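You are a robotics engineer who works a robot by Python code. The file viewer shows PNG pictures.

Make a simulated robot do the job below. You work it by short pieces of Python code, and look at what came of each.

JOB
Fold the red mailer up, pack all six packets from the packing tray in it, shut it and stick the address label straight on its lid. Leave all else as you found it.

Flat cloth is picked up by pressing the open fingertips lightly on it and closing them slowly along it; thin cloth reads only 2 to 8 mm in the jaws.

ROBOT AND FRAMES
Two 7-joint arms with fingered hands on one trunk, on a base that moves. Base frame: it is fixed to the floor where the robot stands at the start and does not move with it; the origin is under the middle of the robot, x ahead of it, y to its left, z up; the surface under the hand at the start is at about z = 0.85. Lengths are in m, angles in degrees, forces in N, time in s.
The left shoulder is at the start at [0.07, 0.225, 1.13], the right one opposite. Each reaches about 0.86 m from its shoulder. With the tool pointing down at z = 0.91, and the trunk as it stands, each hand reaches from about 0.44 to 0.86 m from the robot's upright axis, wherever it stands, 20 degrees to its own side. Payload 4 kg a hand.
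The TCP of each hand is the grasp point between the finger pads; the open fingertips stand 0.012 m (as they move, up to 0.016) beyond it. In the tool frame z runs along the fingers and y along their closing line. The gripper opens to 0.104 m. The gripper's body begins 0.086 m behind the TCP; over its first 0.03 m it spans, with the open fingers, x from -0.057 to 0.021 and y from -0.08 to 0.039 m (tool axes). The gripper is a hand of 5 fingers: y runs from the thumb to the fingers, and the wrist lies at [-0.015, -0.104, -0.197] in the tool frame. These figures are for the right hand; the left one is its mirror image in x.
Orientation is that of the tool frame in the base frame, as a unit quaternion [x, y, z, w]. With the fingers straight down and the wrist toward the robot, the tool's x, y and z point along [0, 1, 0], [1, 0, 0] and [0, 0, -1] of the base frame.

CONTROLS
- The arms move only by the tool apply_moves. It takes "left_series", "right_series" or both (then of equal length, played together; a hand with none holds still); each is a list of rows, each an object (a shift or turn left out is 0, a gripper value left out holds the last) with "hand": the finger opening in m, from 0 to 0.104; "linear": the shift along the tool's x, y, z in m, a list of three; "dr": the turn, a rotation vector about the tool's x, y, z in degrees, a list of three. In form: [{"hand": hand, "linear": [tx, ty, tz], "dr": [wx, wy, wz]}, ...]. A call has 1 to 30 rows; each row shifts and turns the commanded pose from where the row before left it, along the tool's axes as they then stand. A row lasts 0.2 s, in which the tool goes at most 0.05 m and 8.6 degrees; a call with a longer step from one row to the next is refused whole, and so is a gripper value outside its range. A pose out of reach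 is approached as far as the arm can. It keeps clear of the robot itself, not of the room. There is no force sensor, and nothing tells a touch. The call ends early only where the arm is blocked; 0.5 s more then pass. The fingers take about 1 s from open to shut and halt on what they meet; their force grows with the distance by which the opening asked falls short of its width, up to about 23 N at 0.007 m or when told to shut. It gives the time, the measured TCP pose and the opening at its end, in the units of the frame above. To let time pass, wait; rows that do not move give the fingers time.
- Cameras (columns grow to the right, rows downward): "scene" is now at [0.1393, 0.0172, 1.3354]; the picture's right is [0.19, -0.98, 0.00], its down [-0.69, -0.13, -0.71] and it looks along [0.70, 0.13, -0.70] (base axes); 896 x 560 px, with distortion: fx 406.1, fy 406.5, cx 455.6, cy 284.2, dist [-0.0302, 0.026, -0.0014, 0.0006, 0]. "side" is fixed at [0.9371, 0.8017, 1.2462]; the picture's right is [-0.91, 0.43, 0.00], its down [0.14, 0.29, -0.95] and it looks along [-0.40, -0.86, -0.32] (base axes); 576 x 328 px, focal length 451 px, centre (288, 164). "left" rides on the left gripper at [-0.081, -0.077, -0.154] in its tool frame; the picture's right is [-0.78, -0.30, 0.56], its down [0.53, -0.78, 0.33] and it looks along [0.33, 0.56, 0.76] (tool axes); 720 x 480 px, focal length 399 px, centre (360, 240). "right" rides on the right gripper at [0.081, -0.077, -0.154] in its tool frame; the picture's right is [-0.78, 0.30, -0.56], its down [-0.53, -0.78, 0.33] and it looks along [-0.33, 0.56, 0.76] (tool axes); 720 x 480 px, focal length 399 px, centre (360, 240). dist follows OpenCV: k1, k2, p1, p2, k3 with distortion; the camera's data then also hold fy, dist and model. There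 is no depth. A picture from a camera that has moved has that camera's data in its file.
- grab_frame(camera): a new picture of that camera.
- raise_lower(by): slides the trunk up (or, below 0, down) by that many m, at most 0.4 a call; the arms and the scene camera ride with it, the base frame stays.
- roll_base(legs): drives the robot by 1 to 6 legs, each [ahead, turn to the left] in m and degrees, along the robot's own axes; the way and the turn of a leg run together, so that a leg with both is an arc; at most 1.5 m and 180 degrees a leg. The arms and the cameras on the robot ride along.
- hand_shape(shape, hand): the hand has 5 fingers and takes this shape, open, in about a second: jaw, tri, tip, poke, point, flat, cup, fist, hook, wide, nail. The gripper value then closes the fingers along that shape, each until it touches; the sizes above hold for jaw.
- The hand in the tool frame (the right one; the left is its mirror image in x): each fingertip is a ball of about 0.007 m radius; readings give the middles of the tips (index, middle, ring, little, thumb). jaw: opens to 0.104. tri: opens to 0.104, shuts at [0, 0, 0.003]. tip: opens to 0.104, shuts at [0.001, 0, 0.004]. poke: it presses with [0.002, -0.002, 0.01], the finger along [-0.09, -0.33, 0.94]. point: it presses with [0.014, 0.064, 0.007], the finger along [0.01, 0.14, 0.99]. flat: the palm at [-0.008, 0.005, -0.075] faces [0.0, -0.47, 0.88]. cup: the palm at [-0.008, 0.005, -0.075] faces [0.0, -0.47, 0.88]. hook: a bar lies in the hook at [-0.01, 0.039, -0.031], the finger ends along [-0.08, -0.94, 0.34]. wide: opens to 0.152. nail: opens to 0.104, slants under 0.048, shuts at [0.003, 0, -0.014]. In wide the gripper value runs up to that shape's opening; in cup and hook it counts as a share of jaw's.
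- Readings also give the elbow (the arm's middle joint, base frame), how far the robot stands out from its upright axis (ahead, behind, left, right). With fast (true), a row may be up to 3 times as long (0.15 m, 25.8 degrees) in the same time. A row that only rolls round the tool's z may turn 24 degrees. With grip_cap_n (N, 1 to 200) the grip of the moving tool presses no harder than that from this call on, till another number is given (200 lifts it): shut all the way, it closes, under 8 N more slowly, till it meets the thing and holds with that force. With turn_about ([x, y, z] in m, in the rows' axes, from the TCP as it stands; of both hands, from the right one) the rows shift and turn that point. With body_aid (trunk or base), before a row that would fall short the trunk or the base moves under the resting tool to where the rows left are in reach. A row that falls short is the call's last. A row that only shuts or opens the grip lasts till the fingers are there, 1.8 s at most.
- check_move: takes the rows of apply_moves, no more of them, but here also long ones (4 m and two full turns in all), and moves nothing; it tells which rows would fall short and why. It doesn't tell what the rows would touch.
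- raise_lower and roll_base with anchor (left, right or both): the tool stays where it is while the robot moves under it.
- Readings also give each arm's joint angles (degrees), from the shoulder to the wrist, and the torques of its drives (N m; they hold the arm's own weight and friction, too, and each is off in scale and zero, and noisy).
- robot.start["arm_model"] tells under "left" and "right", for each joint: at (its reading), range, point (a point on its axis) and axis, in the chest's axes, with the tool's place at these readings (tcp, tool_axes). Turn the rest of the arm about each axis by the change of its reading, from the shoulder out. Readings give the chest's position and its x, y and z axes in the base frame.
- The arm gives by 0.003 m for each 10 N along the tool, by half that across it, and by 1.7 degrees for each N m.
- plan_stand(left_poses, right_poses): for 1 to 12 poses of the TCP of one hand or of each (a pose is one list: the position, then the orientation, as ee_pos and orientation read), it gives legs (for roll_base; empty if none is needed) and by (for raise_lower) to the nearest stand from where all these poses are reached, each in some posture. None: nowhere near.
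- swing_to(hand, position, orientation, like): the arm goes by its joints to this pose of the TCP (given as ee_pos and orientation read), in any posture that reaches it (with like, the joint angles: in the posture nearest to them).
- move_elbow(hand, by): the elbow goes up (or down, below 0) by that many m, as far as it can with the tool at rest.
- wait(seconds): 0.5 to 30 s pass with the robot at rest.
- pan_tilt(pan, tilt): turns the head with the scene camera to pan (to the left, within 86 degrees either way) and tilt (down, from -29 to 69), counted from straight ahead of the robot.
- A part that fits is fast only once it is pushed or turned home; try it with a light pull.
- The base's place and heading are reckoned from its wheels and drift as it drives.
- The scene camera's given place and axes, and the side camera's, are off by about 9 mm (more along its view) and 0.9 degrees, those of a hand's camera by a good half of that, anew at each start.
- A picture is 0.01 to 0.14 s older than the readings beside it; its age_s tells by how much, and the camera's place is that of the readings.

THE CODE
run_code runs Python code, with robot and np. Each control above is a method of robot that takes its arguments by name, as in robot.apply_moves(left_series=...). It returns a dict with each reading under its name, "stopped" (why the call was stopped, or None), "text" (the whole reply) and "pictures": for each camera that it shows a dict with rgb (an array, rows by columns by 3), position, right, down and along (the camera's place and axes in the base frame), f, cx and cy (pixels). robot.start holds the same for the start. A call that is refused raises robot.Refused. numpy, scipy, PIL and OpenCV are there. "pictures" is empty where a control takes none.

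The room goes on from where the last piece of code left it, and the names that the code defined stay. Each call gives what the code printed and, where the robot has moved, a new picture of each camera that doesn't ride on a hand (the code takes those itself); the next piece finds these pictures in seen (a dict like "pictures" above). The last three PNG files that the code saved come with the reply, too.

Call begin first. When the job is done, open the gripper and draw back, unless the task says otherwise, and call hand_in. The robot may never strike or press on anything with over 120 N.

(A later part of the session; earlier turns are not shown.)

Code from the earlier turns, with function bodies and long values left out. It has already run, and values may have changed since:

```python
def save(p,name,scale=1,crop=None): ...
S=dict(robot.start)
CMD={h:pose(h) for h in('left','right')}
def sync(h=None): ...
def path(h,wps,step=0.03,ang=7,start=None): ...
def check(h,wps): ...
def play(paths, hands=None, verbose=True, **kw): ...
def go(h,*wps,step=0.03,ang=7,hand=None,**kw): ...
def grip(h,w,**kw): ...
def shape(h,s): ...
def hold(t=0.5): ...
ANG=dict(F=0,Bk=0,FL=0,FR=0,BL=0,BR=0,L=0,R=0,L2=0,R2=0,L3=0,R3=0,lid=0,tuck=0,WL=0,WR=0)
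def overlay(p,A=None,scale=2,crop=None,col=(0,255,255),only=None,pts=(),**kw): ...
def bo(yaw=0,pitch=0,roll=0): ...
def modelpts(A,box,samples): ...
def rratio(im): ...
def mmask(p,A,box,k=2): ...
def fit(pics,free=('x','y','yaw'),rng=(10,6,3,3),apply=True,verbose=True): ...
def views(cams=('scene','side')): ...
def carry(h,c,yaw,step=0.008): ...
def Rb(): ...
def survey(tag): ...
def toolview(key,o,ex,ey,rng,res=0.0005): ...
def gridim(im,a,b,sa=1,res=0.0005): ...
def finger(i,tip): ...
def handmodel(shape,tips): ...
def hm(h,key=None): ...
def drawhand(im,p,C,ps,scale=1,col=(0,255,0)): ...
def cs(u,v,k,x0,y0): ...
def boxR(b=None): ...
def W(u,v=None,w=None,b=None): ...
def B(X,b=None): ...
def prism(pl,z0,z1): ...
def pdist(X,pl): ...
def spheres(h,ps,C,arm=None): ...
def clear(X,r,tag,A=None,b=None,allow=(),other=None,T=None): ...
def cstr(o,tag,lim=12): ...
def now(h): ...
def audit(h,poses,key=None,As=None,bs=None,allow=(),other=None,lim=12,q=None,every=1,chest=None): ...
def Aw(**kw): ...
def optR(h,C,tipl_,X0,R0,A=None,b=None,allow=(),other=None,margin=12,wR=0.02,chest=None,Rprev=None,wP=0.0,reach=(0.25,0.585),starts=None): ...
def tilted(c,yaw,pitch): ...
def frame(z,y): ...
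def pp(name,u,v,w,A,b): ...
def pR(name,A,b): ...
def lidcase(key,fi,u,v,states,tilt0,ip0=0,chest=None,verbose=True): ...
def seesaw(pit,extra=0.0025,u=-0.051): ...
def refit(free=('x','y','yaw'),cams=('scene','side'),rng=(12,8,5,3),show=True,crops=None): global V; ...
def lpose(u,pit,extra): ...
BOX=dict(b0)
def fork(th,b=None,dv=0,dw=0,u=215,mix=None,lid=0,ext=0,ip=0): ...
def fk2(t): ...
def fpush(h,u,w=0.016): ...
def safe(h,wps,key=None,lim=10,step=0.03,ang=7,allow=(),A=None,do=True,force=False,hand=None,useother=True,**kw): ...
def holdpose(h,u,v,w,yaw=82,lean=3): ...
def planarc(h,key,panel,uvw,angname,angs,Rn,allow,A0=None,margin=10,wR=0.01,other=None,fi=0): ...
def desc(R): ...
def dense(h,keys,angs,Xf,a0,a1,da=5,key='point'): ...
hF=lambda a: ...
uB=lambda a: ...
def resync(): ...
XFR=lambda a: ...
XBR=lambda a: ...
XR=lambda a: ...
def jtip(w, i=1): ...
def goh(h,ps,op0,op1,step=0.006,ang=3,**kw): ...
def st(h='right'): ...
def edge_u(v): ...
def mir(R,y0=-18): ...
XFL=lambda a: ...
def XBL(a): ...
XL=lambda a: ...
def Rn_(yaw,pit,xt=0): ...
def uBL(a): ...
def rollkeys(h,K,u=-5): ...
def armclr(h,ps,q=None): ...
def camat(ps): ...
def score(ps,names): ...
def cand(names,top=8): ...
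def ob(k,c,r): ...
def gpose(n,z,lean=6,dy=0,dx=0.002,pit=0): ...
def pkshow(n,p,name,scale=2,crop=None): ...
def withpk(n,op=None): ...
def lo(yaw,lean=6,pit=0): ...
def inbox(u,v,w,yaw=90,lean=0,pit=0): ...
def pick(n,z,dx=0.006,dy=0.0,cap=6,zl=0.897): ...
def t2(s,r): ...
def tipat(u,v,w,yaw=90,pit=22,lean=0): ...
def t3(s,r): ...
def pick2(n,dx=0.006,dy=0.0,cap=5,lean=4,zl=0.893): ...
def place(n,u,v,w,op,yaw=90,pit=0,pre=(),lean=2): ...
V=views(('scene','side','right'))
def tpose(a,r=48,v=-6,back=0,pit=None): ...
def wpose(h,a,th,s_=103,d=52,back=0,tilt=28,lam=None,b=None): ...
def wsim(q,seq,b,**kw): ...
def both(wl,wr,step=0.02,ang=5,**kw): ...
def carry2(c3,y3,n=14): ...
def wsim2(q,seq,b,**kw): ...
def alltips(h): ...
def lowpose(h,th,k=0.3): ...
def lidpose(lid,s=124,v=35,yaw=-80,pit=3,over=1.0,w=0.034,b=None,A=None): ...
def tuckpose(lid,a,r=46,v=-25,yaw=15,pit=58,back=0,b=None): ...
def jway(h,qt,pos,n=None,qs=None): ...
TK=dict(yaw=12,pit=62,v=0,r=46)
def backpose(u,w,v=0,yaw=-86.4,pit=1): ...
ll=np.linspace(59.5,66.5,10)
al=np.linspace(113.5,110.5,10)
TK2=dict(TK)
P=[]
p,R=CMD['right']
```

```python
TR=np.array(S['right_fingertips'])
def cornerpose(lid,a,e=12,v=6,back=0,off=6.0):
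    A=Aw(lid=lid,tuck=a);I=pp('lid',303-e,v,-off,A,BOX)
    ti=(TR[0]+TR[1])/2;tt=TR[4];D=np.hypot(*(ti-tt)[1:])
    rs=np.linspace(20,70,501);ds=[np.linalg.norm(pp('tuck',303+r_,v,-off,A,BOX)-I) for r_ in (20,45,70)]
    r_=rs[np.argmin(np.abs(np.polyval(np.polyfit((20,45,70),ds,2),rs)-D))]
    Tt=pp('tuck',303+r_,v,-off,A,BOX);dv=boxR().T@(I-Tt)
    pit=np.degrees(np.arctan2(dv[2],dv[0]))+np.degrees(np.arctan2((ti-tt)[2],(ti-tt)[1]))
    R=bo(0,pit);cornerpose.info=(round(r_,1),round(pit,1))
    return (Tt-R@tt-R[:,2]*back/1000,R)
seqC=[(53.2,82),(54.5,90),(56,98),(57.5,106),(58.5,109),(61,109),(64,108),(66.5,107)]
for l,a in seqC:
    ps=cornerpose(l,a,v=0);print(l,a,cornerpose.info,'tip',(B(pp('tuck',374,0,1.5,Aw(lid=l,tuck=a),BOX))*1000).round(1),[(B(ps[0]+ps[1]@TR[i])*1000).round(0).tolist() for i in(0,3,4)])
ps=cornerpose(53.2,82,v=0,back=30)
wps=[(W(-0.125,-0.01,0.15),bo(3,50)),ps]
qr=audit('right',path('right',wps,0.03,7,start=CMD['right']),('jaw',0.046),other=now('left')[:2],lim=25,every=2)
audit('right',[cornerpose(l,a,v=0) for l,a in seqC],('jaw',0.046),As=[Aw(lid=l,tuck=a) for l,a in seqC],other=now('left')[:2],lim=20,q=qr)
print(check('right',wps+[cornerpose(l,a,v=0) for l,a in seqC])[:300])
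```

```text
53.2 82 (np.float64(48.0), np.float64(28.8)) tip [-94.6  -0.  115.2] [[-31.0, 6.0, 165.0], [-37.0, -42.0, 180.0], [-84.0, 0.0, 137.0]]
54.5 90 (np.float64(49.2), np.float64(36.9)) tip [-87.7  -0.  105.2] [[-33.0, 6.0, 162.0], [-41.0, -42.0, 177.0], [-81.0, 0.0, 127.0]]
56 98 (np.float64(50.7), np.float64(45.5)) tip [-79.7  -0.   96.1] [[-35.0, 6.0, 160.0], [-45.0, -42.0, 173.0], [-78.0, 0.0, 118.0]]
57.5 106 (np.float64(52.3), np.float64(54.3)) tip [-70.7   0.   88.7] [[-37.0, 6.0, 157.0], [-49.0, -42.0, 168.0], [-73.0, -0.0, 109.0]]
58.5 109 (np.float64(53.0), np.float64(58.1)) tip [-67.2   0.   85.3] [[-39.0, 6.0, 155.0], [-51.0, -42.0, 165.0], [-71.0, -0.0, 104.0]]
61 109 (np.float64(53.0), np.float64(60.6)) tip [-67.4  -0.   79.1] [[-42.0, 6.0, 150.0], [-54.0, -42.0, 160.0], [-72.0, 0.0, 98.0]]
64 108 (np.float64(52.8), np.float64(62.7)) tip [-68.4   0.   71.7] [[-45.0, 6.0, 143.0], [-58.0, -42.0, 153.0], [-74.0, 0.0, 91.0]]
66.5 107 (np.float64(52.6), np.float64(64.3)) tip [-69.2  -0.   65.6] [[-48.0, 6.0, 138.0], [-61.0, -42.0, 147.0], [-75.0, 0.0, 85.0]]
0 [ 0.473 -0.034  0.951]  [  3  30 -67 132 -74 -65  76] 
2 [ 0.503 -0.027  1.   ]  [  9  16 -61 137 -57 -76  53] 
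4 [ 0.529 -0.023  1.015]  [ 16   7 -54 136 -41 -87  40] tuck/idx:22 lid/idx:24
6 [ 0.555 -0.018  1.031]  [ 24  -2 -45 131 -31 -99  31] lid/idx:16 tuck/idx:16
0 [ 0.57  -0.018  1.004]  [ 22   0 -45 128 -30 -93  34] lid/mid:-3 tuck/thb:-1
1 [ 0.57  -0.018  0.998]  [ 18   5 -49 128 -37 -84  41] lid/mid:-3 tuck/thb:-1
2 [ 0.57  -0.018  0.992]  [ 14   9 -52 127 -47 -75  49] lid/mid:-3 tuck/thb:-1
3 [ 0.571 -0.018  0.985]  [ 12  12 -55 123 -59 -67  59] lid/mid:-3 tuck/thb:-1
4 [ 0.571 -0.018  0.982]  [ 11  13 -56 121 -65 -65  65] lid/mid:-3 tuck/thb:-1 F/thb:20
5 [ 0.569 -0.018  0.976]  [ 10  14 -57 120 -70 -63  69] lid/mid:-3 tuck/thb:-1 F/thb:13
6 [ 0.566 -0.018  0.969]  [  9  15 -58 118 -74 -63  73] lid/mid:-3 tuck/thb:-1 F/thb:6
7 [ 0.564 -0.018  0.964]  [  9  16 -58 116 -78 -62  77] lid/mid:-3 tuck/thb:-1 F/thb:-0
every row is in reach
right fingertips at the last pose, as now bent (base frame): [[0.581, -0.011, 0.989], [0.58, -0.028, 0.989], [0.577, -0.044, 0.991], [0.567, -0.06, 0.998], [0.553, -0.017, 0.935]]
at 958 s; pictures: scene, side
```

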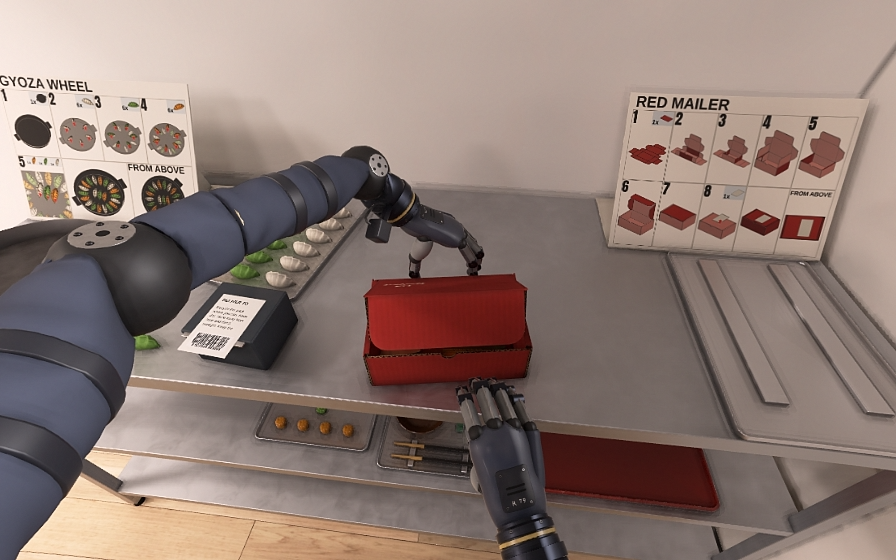

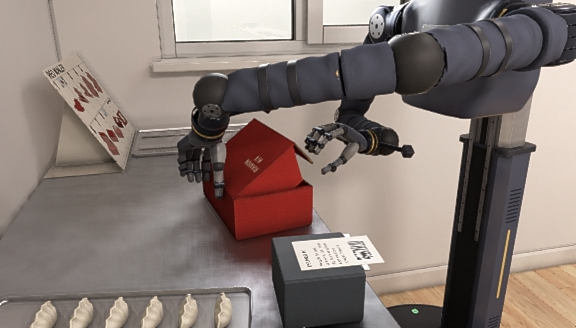

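```python
CK=dict(v=0,e=15,off=6.5)
go('right',*wps,step=0.025,ang=6)
refit(free=('x','y','yaw','lid','tuck'),cams=('scene','side','left','right'),rng=(8,5,3),show=False)
l0,a0=ANG['lid'],ANG['tuck']
if 50<l0<56 and 76<a0<88:
    go('right',cornerpose(l0,a0,back=10,**CK),cornerpose(l0,a0,**CK),step=0.006)
    al=np.linspace(a0,110,14)[1:];ll=np.interp(al,[a0,110],[l0,57.5])
    play({'right':[cornerpose(l,a,**CK) for l,a in zip(ll,al)]});st('left');st('right')
    ANG['lid']=57.5;ANG['tuck']=108
    refit(free=('x','y','yaw','Bk','lid','tuck'),cams=('scene','side','left','right'),rng=(12,8,5,3),show=False)
    print((B(pp('tuck',374,0,1.5,ANG,BOX))*1000).round(1))
save(overlay(V[0],scale=4,crop=(330,230,580,420)),'a.png');save(V[1],'b.png',4,(170,60,360,250));save(overlay(V[3],scale=1.3),'c.png')
```

```text
right at [ 0.5561 -0.0152  1.0313] err [0.0007 0.0027 0.0007] ang 0.3 w 0.046 q [25.3, -1.4, -45.7, 130.8, -29.6, -100.1, 32.5]
fit n [143, 199, 49, 82] med 0.38 c [ 0.6285 -0.0193  0.85  ] yaw -0.96 {'lid': np.float64(52.8), 'tuck': np.float64(82.4)}
right at [ 0.5719 -0.016   1.0053] err [-0.0007  0.0023 -0.    ] ang 0.3 w 0.046 q [24.3, -1.0, -43.2, 126.6, -26.5, -97.4, 33.1]
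right at [ 0.5742 -0.0177  0.984 ] err [ 0.0002  0.0006 -0.0001] ang 0.7 w 0.0456 q [15.0, 14.1, -57.7, 123.0, -57.8, -70.5, 60.8]
TCP [87.2  0.9 70.3] err [0.4 0.9 1. ] w 0.0797 [[83.9, -48.4, 65.9], [101.4, -45.6, 66.9], [83.9, 49.2, 67.0]]
TCP [-54.3   0.7 134. ] err [ 0.2  0.6 -0.1] w 0.0456 [[-33.8, 6.9, 154.9], [-33.1, -9.9, 156.4], [-69.6, 0.7, 108.4]]
fit n [176, 155, 50, 44] med 0.39 c [ 0.6285 -0.0193  0.85  ] yaw -0.90 {'Bk': np.float64(90.6), 'lid': np.float64(58.0), 'tuck': np.float64(110.5)}
[-65.1  -0.   86.7]
at 964 s; pictures: scene, side, a.png, b.png, c.png
```

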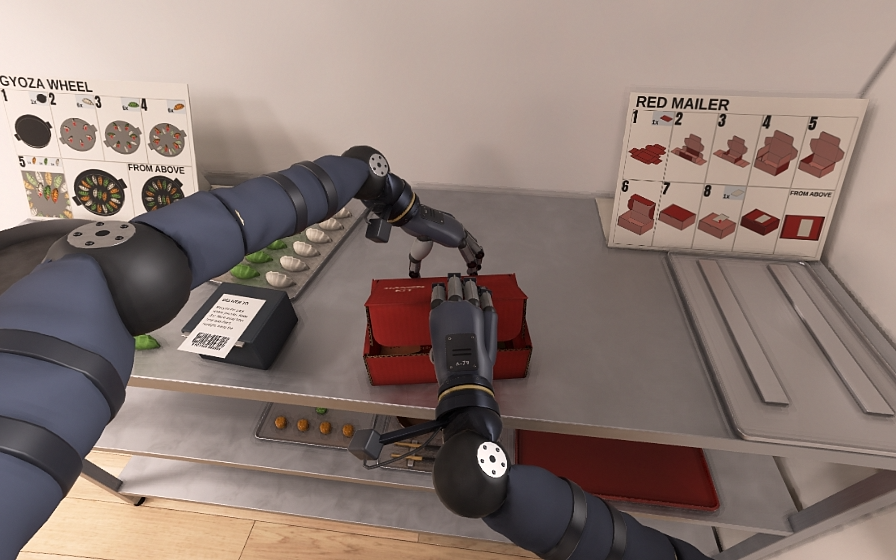

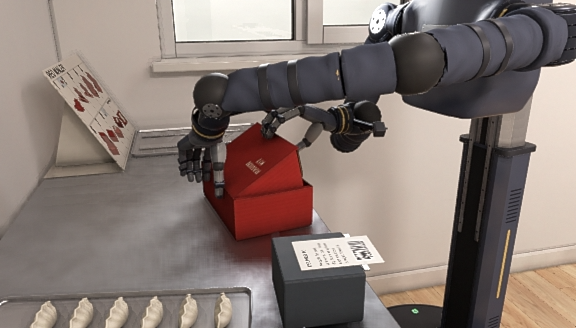

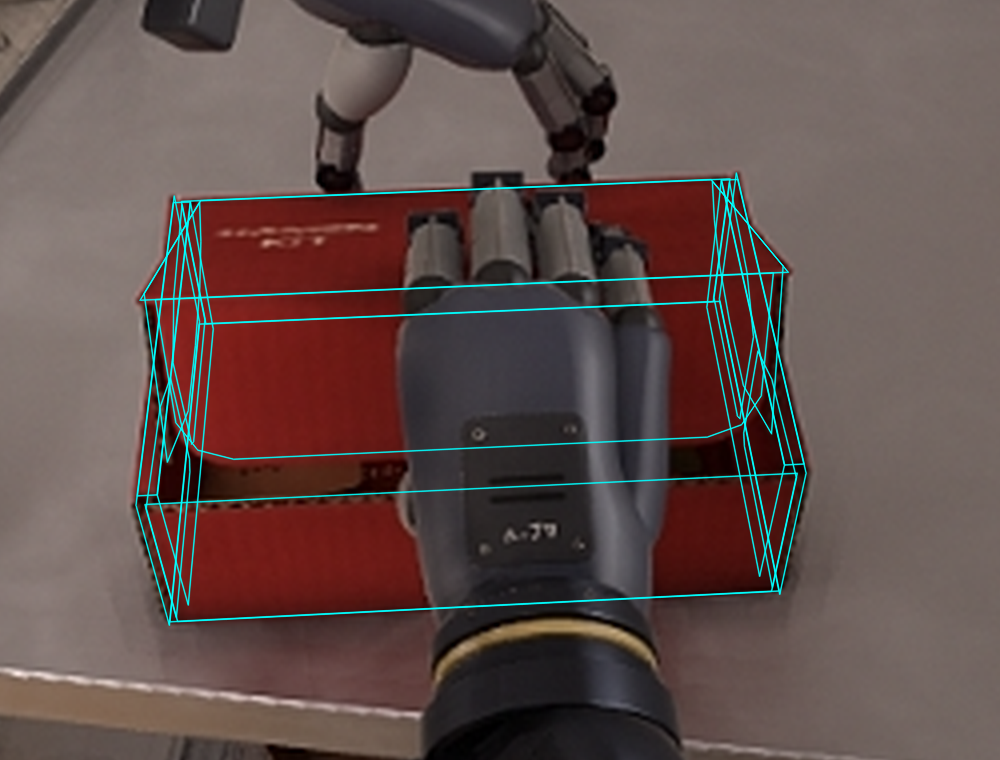

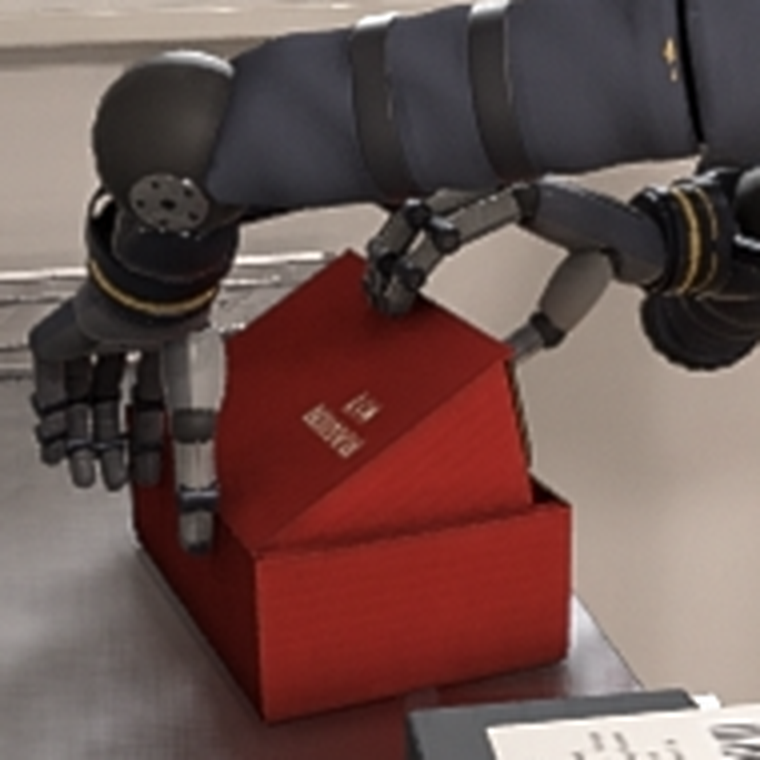

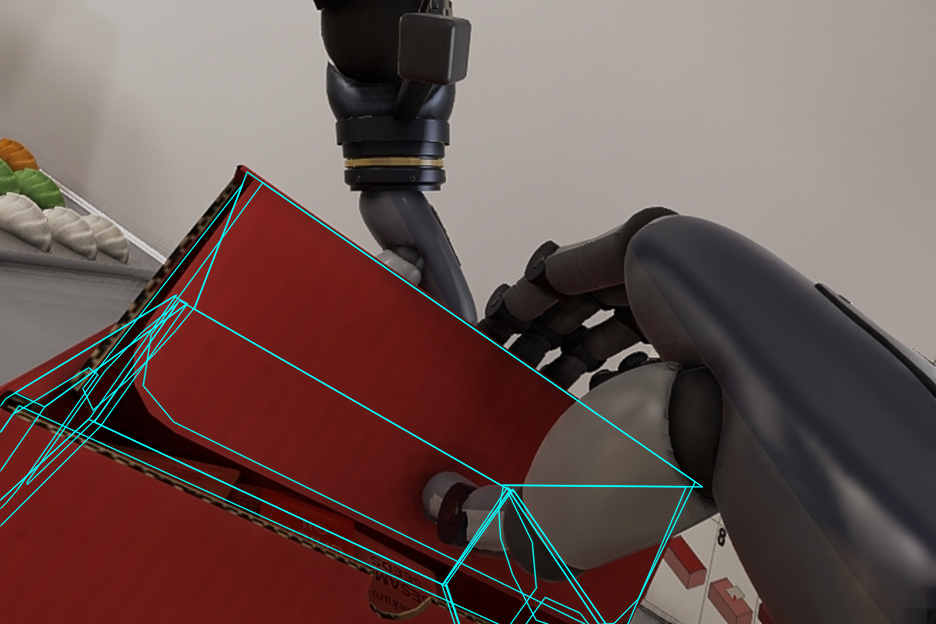

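```python
ll=np.linspace(58.5,66.5,9);al=np.interp(ll,[58.5,62,66.5],[110,109.5,106])
play({'right':[cornerpose(l,a,**CK) for l,a in zip(ll,al)]});st('left');st('right')
ANG['lid']=66;ANG['tuck']=106
refit(free=('x','y','yaw','Bk','lid'),cams=('scene','side','left','right'),rng=(12,8,5,3),show=False)
print((B(pp('tuck',374,0,1.5,ANG,BOX))*1000).round(1))
save(V[0],'a.png',4,(330,230,580,420));save(V[1],'b.png',4,(170,60,360,250));save(V[3],'c.png',1.3)
```

```text
right at [ 0.5658 -0.0163  0.9666] err [-0.0001  0.0019  0.0017] ang 0.5 w 0.046 q [12.3, 16.1, -60.1, 119.4, -68.0, -67.2, 70.0]
TCP [87.4  1.  70. ] err [0.6 1.1 0.7] w 0.0797 [[84.2, -47.2, 66.8], [101.6, -45.5, 66.6], [84.2, 49.3, 66.7]]
TCP [-62.8   2.  116.6] err [-0.1  1.9  1.7] w 0.0460 [[-44.2, 8.1, 139.2], [-43.7, -8.7, 140.8], [-76.7, 1.6, 88.2]]
fit n [187, 155, 49, 56] med 0.40 c [ 0.6285 -0.0189  0.85  ] yaw -0.92 {'Bk': np.float64(90.6), 'lid': np.float64(65.5)}
[-70.3  -0.   69. ]
at 967 s; pictures: scene, side, a.png, b.png, c.png
```

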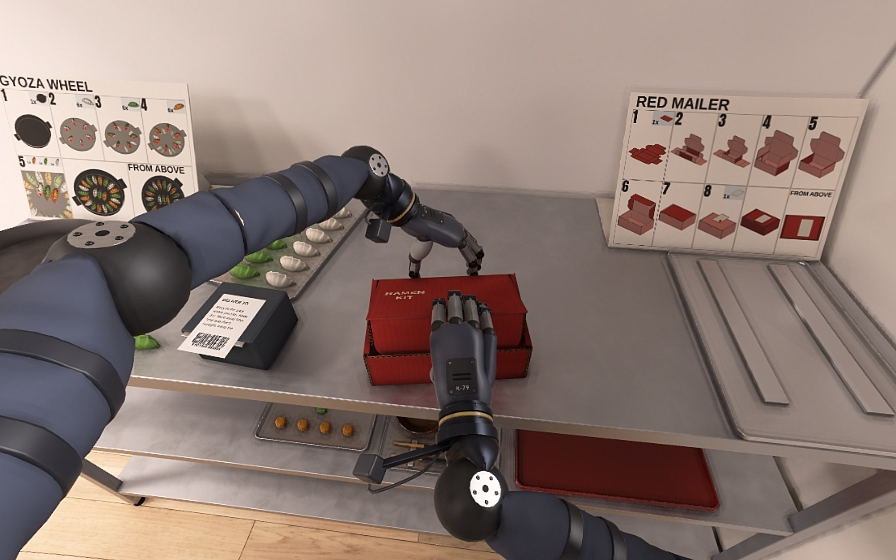

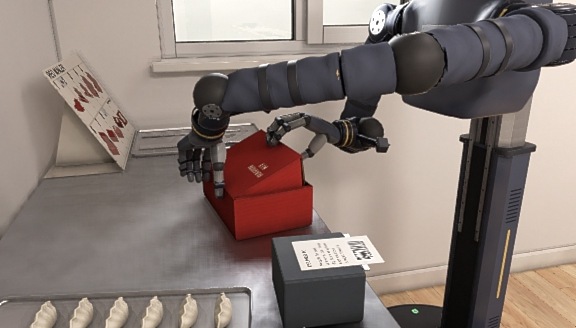

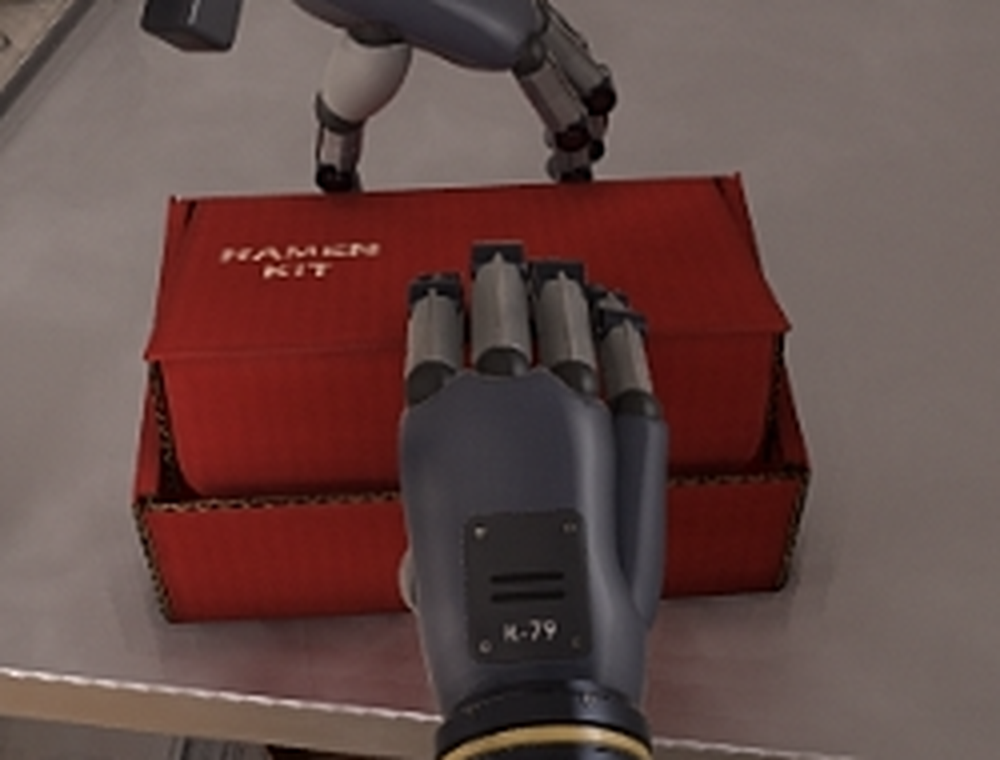

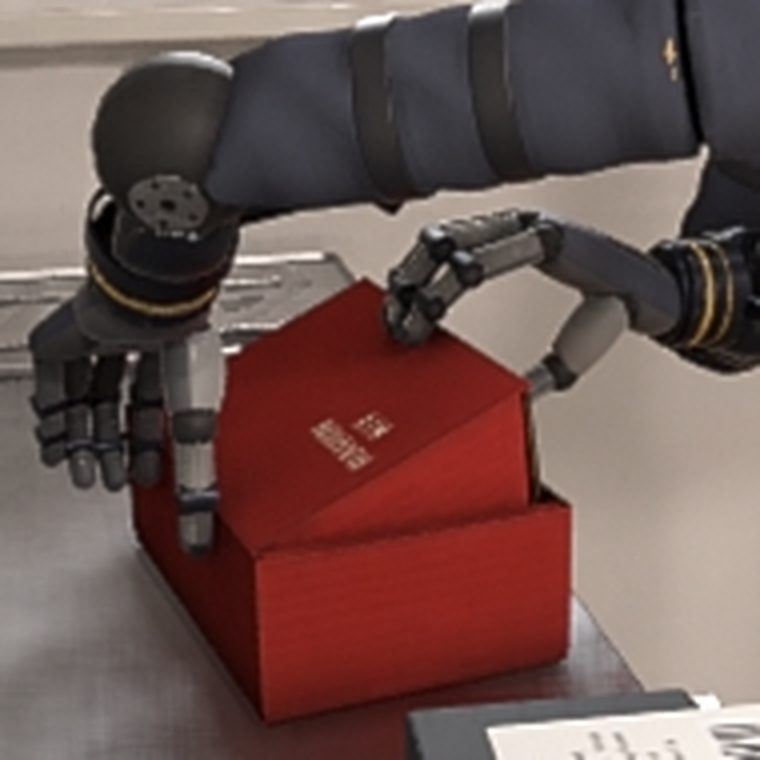

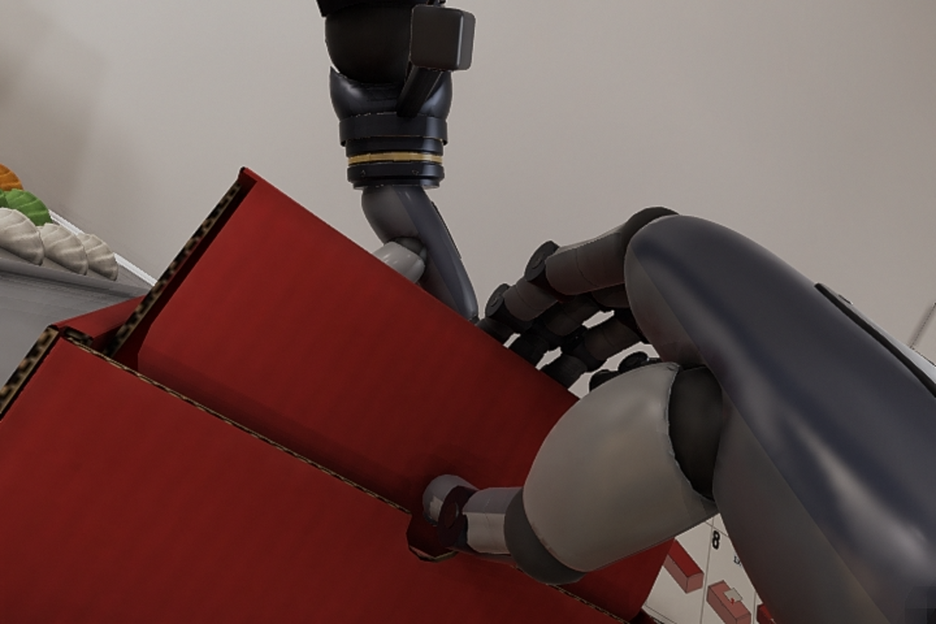

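```python
def presspose(lid,pit,e=17,v=3,off=6.5):
    I=pp('lid',303-e,v,-off,Aw(lid=lid),BOX);R=bo(0,pit)
    return (I-R@((TR[0]+TR[1])/2),R)
print(cornerpose.info,(B(CMD['right'][0]+CMD['right'][1]@((TR[0]+TR[1])/2))*1000).round(1),(B(pp('lid',303-15,-3,-6.5,Aw(lid=66.5),BOX))*1000).round(1))
p0=cornerpose.info[1]
seqP=[(66.6,p0-4),(66.8,p0-8),(67,p0-13),(67.5,p0-18),(68.5,p0-23),(70,p0-27),(71.5,33),(73,31),(74.5,30),(76,29),(77.5,28),(79,27),(80.5,26)]
P=[presspose(l,pt,e=15,v=-3) for l,pt in seqP]
audit('right',P+[presspose(90,22,e=15,v=-3)],('jaw',0.046),As=[Aw(lid=l,tuck=180-l-0.6-76+(l-66)*0.5) for l,_ in seqP]+[Aw(lid=89.4,tuck=90)],other=now('left')[:2],lim=14,every=2)
print(check('right',P)[:100])
play({'right':P});st('right')
ANG['lid']=79;ANG['tuck']=97
refit(free=('x','y','yaw','Bk','lid'),cams=('scene','side','left','right'),rng=(12,8,5,3),show=False)
save(V[0],'a.png',4,(330,230,580,420));save(V[1],'b.png',4,(170,60,360,250));save(V[3],'c.png',1.3)
```

```text
(np.float64(51.2), np.float64(59.4)) [-44.8  -3.1 138.3] [-44.6  -3.  138.6]
0 [ 0.564 -0.018  0.966]  [ 12  15 -59 121 -63 -68  66] tuck/thbP:-10 lid/mid:-2 F/thb:4
2 [ 0.561 -0.018  0.969]  [ 13  13 -56 125 -51 -74  55] tuck/thbP:-10 lid/mid:-2 F/thb:11
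4 [ 0.556 -0.018  0.97 ]  [ 16   8 -52 128 -40 -83  46] tuck/thbP:-9 lid/mid:-2
6 [ 0.553 -0.018  0.965]  [ 16   7 -51 128 -37 -86  44] tuck/thbP:-8 lid/idx:-2
8 [ 0.55  -0.018  0.96 ]  [ 16   6 -50 128 -34 -88  43] tuck/thb:-8 lid/idx:-2
10 [ 0.547 -0.018  0.954]  [ 16   6 -50 128 -33 -89  42] tuck/thb:-8 lid/idx:-2
12 [ 0.545 -0.018  0.948]  [ 16   6 -49 128 -31 -90  41] tuck/thb:-6 lid/idx:-2
every row is in reach
right fingertips at the last pose, as now bent (base frame): [[0.575, -0.013, 
right at [ 0.5455 -0.0183  0.9483] err [ 0.0001 -0.0006  0.0004] ang 0.3 w 0.0457 q [18.3, 7.5, -51.2, 127.6, -29.9, -91.7, 44.0]
TCP [-83.   -0.7  98.3] err [ 0.2 -0.5  0.4] w 0.0457 [[-55.1, 5.3, 107.2], [-53.9, -10.7, 107.6], [-110.2, -1.2, 82.1]]
fit n [165, 176, 57, 130] med 0.44 c [ 0.6278 -0.0186  0.85  ] yaw -0.84 {'Bk': np.float64(90.3), 'lid': np.float64(80.6)}
at 970 s; pictures: scene, side, a.png, b.png, c.png
```

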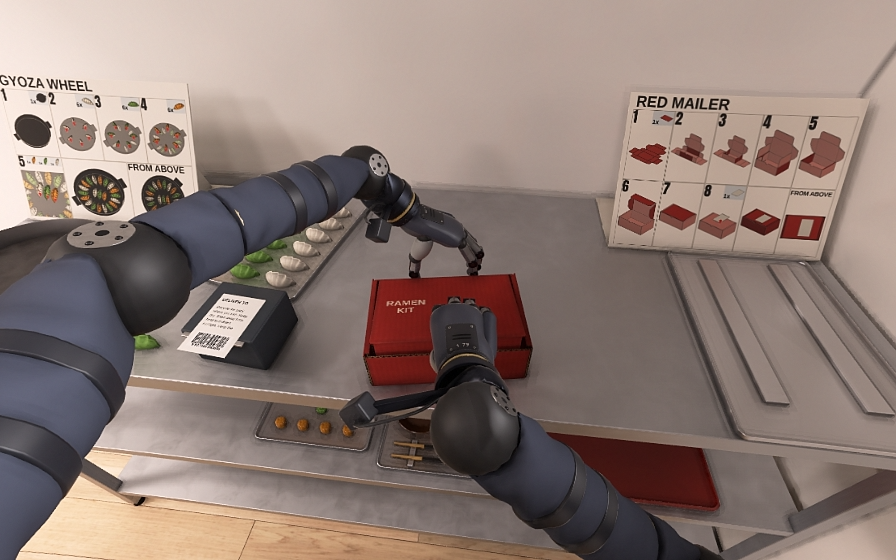

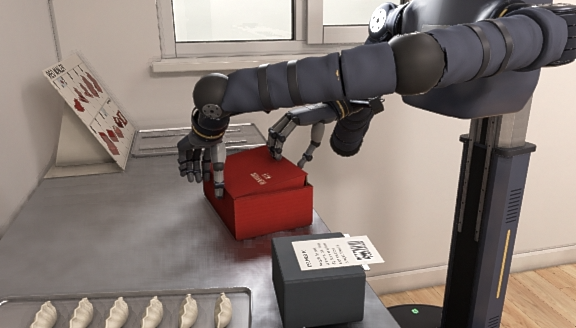

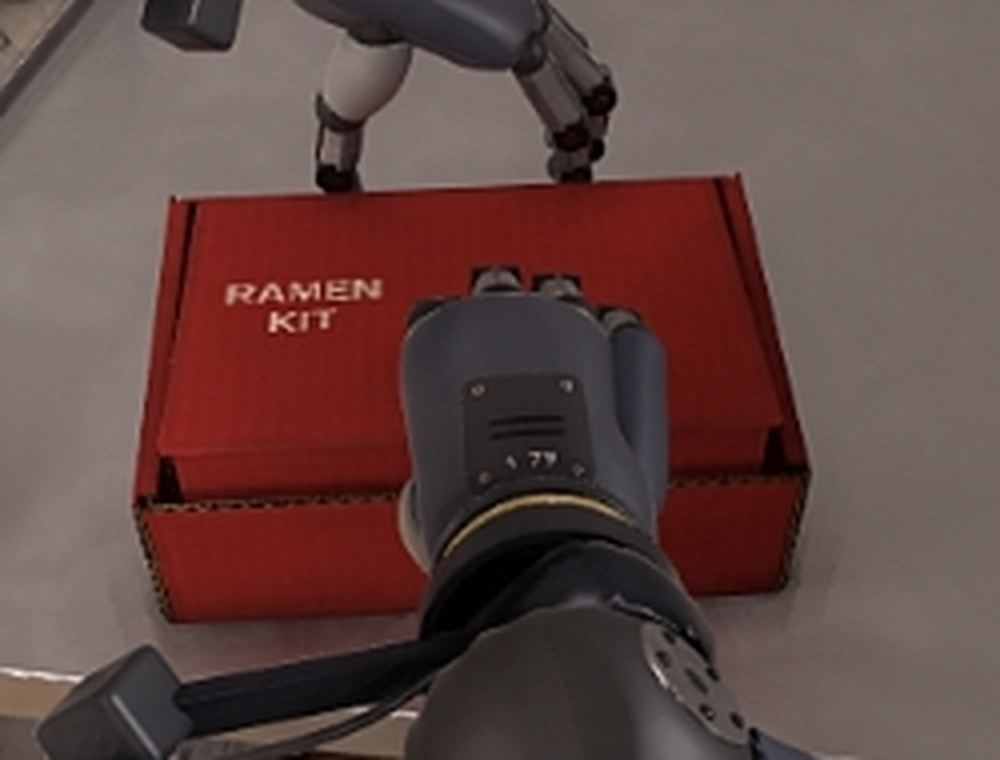

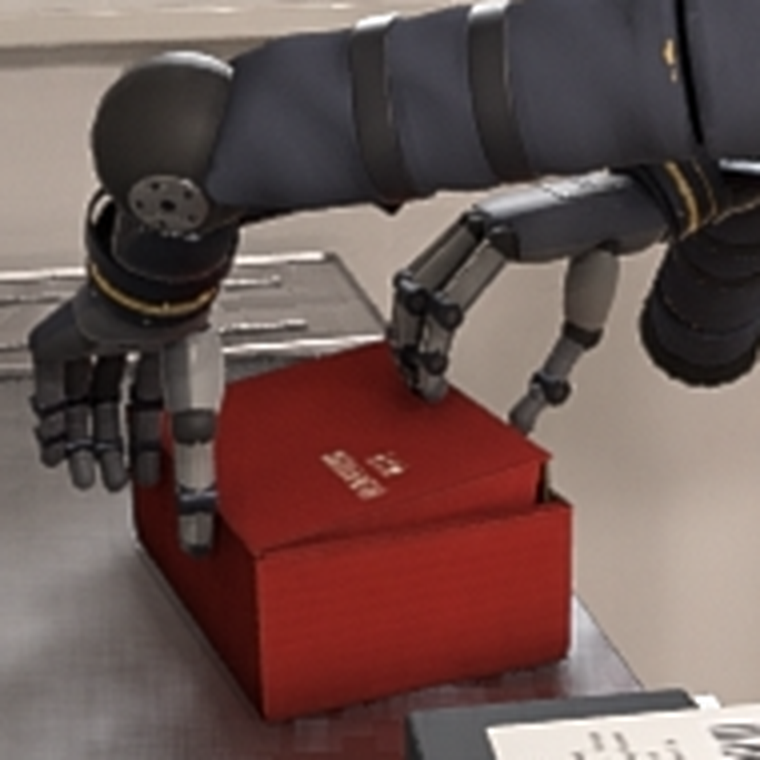

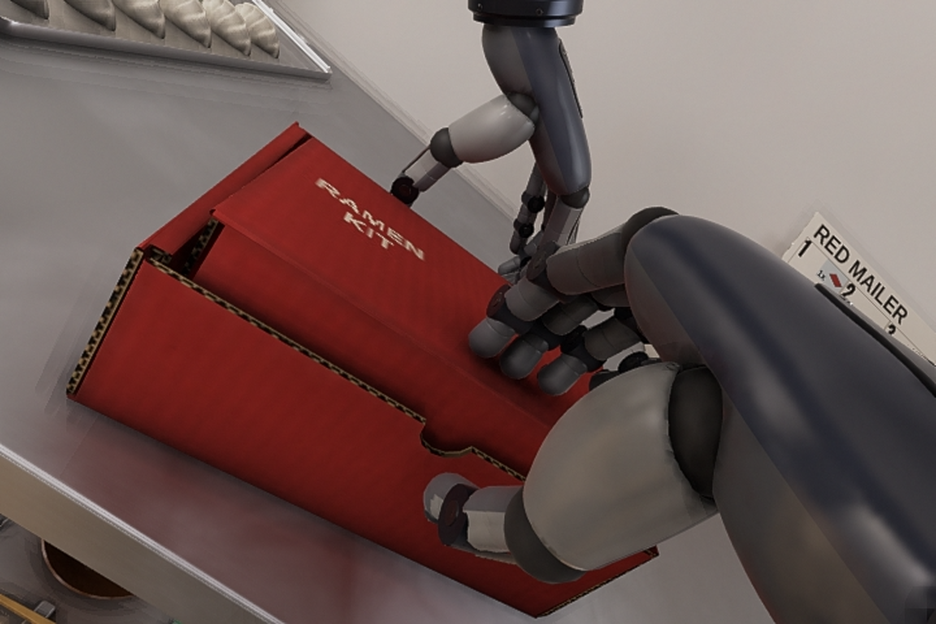

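```python
P=[presspose(l,pt,e=15,v=-3) for l,pt in ((82,25),(83.5,24),(85,24),(86.5,23),(88,23),(89,22),(90,22),(91,22))]
play({'right':P});st('right');st('left')
ANG['lid']=90;ANG['tuck']=90
refit(free=('x','y','yaw'),cams=('scene','side','left','right'),rng=(8,5,3),show=False)
save(V[0],'a.png',4,(330,230,580,420));save(V[1],'b.png',4,(170,60,360,250));save(V[3],'c.png',1.3)
```

```text
right at [ 0.541  -0.0167  0.9309] err [-0.0004  0.0009  0.0048] ang 0.9 w 0.0472 q [17.2, 7.1, -50.3, 126.4, -28.2, -92.3, 43.7]
TCP [-86.8   0.7  80.9] err [-0.4  0.9  4.8] w 0.0472 [[-58.5, 6.8, 88.2], [-57.3, -10.4, 90.7], [-114.9, 0.2, 66.3]]
TCP [87.5  0.  70.3] err [0.  0.9 1. ] w 0.0781 [[84.1, -46.8, 67.3], [101.6, -46.5, 66.8], [84.3, 48.4, 67.1]]
fit n [164, 211, 49, 103] med 0.72 c [ 0.6286 -0.0192  0.85  ] yaw -0.64 {}
at 972 s; pictures: scene, side, a.png, b.png, c.png
```

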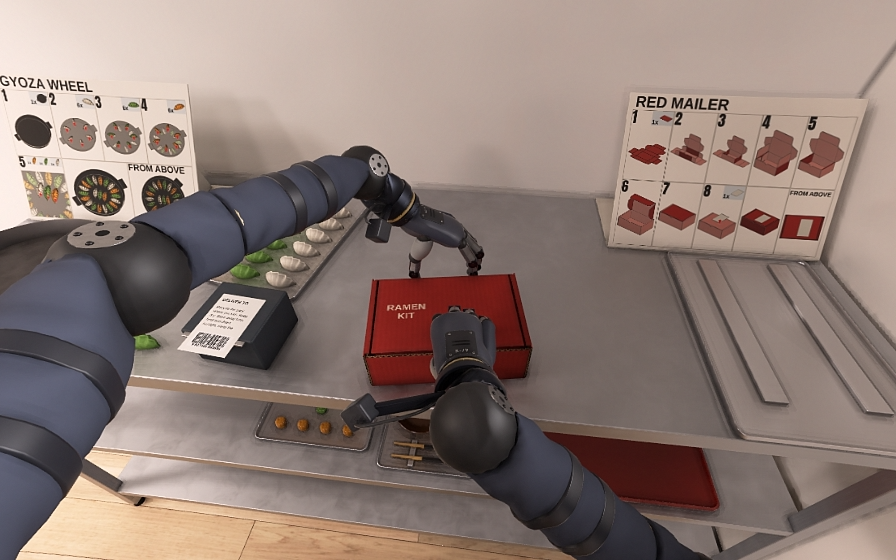

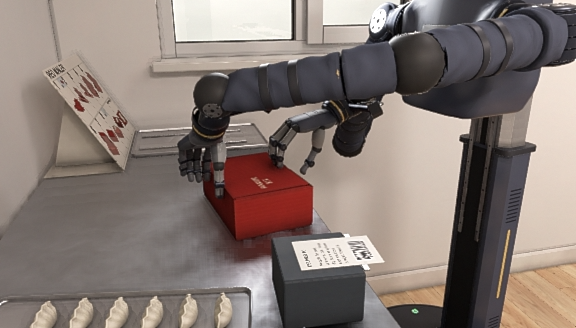

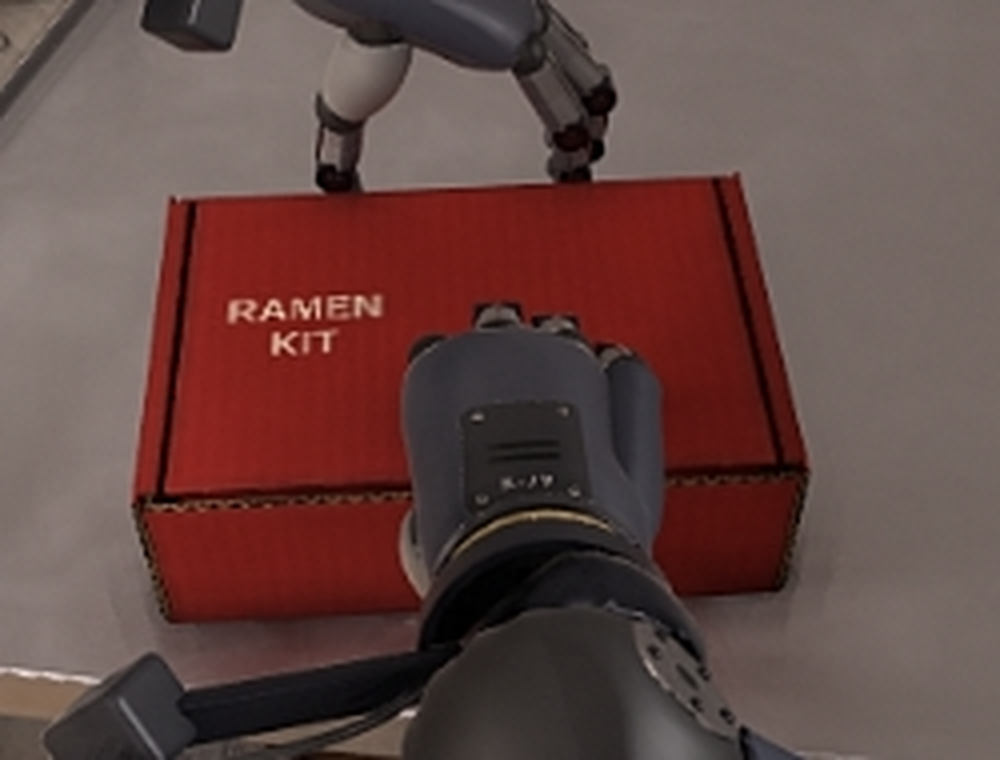

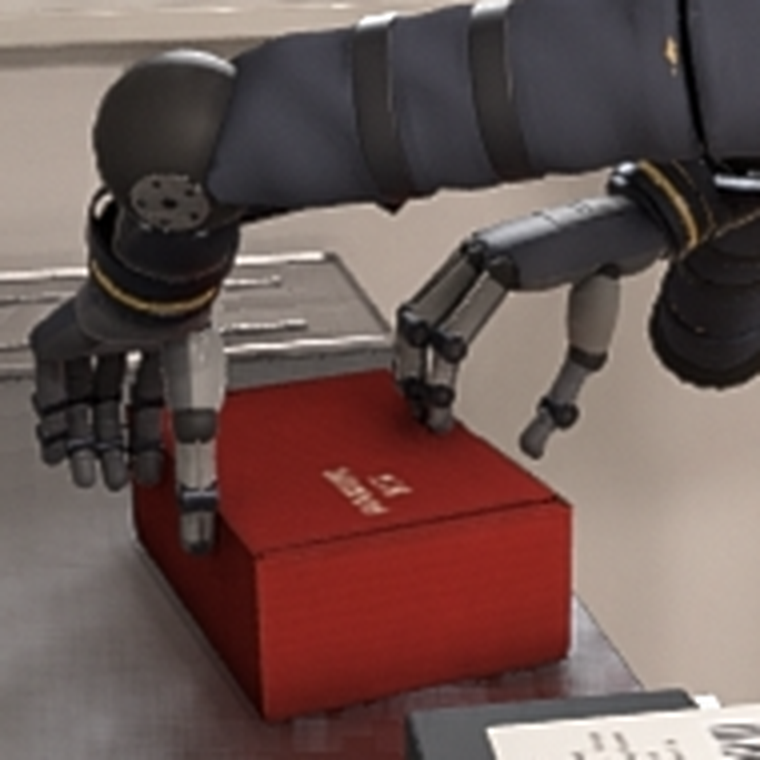

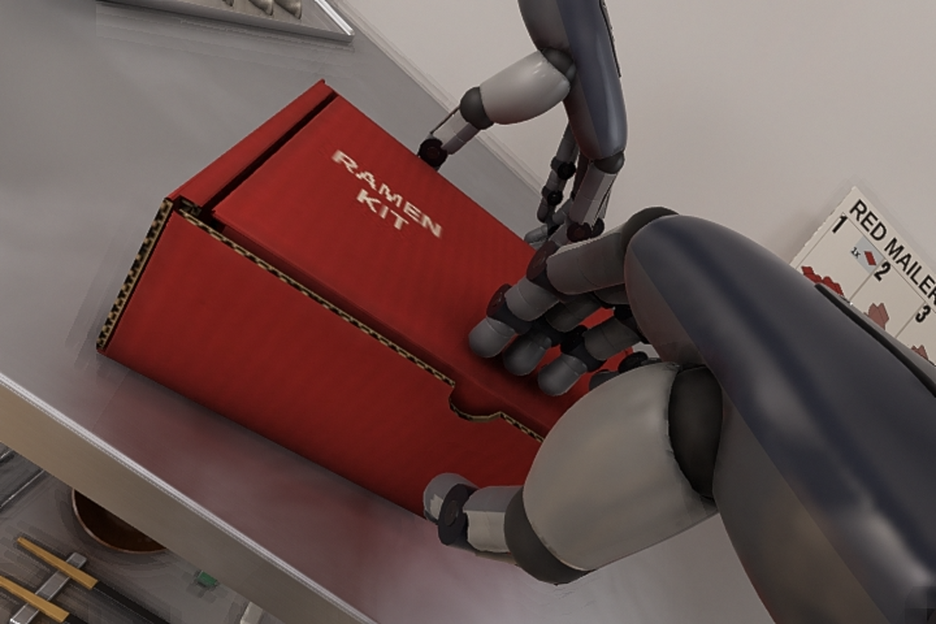

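```python
play({'right':[presspose(l,22,e=15,v=-3) for l in (91.7,92.4,92.4,92.4)]});st('right')
play({'right':[presspose(l,22,e=15,v=-3) for l in (91,89.5,88,86.5,85,83,80,76)]});st('right')
hold(2.0)
refit(free=('x','y','yaw','Bk','lid'),cams=('scene','side','left','right'),rng=(8,5,3),show=False)
save(V[0],'a.png',4,(330,230,580,420));save(V[1],'b.png',4,(170,60,360,250));save(V[3],'c.png',1.3)
```

```text
right at [ 0.5414 -0.0165  0.9307] err [-0.0006  0.002   0.0079] ang 1.4 w 0.0461 q [17.4, 8.0, -50.8, 126.4, -28.0, -91.7, 44.6]
TCP [-87.2   1.8  80.7] err [-0.7  2.   7.9] w 0.0461 [[-58.9, 7.9, 88.2], [-58.7, -9.8, 88.7], [-115.1, 1.3, 65.8]]
right at [ 0.5471 -0.0165  0.9607] err [-0.0009  0.002   0.    ] ang 0.3 w 0.0458 q [21.3, 4.7, -48.2, 127.6, -25.0, -97.5, 40.2]
TCP [-81.5   1.8 110.7] err [-0.9  2.   0. ] w 0.0458 [[-53.0, 7.8, 117.4], [-53.6, -8.7, 117.4], [-109.8, 1.5, 96.6]]
fit n [133, 254, 57, 133] med 0.37 c [ 0.6272 -0.0185  0.85  ] yaw -1.02 {'Bk': np.float64(90.2), 'lid': np.float64(88.0)}
at 977 s; pictures: scene, side, a.png, b.png, c.png
```

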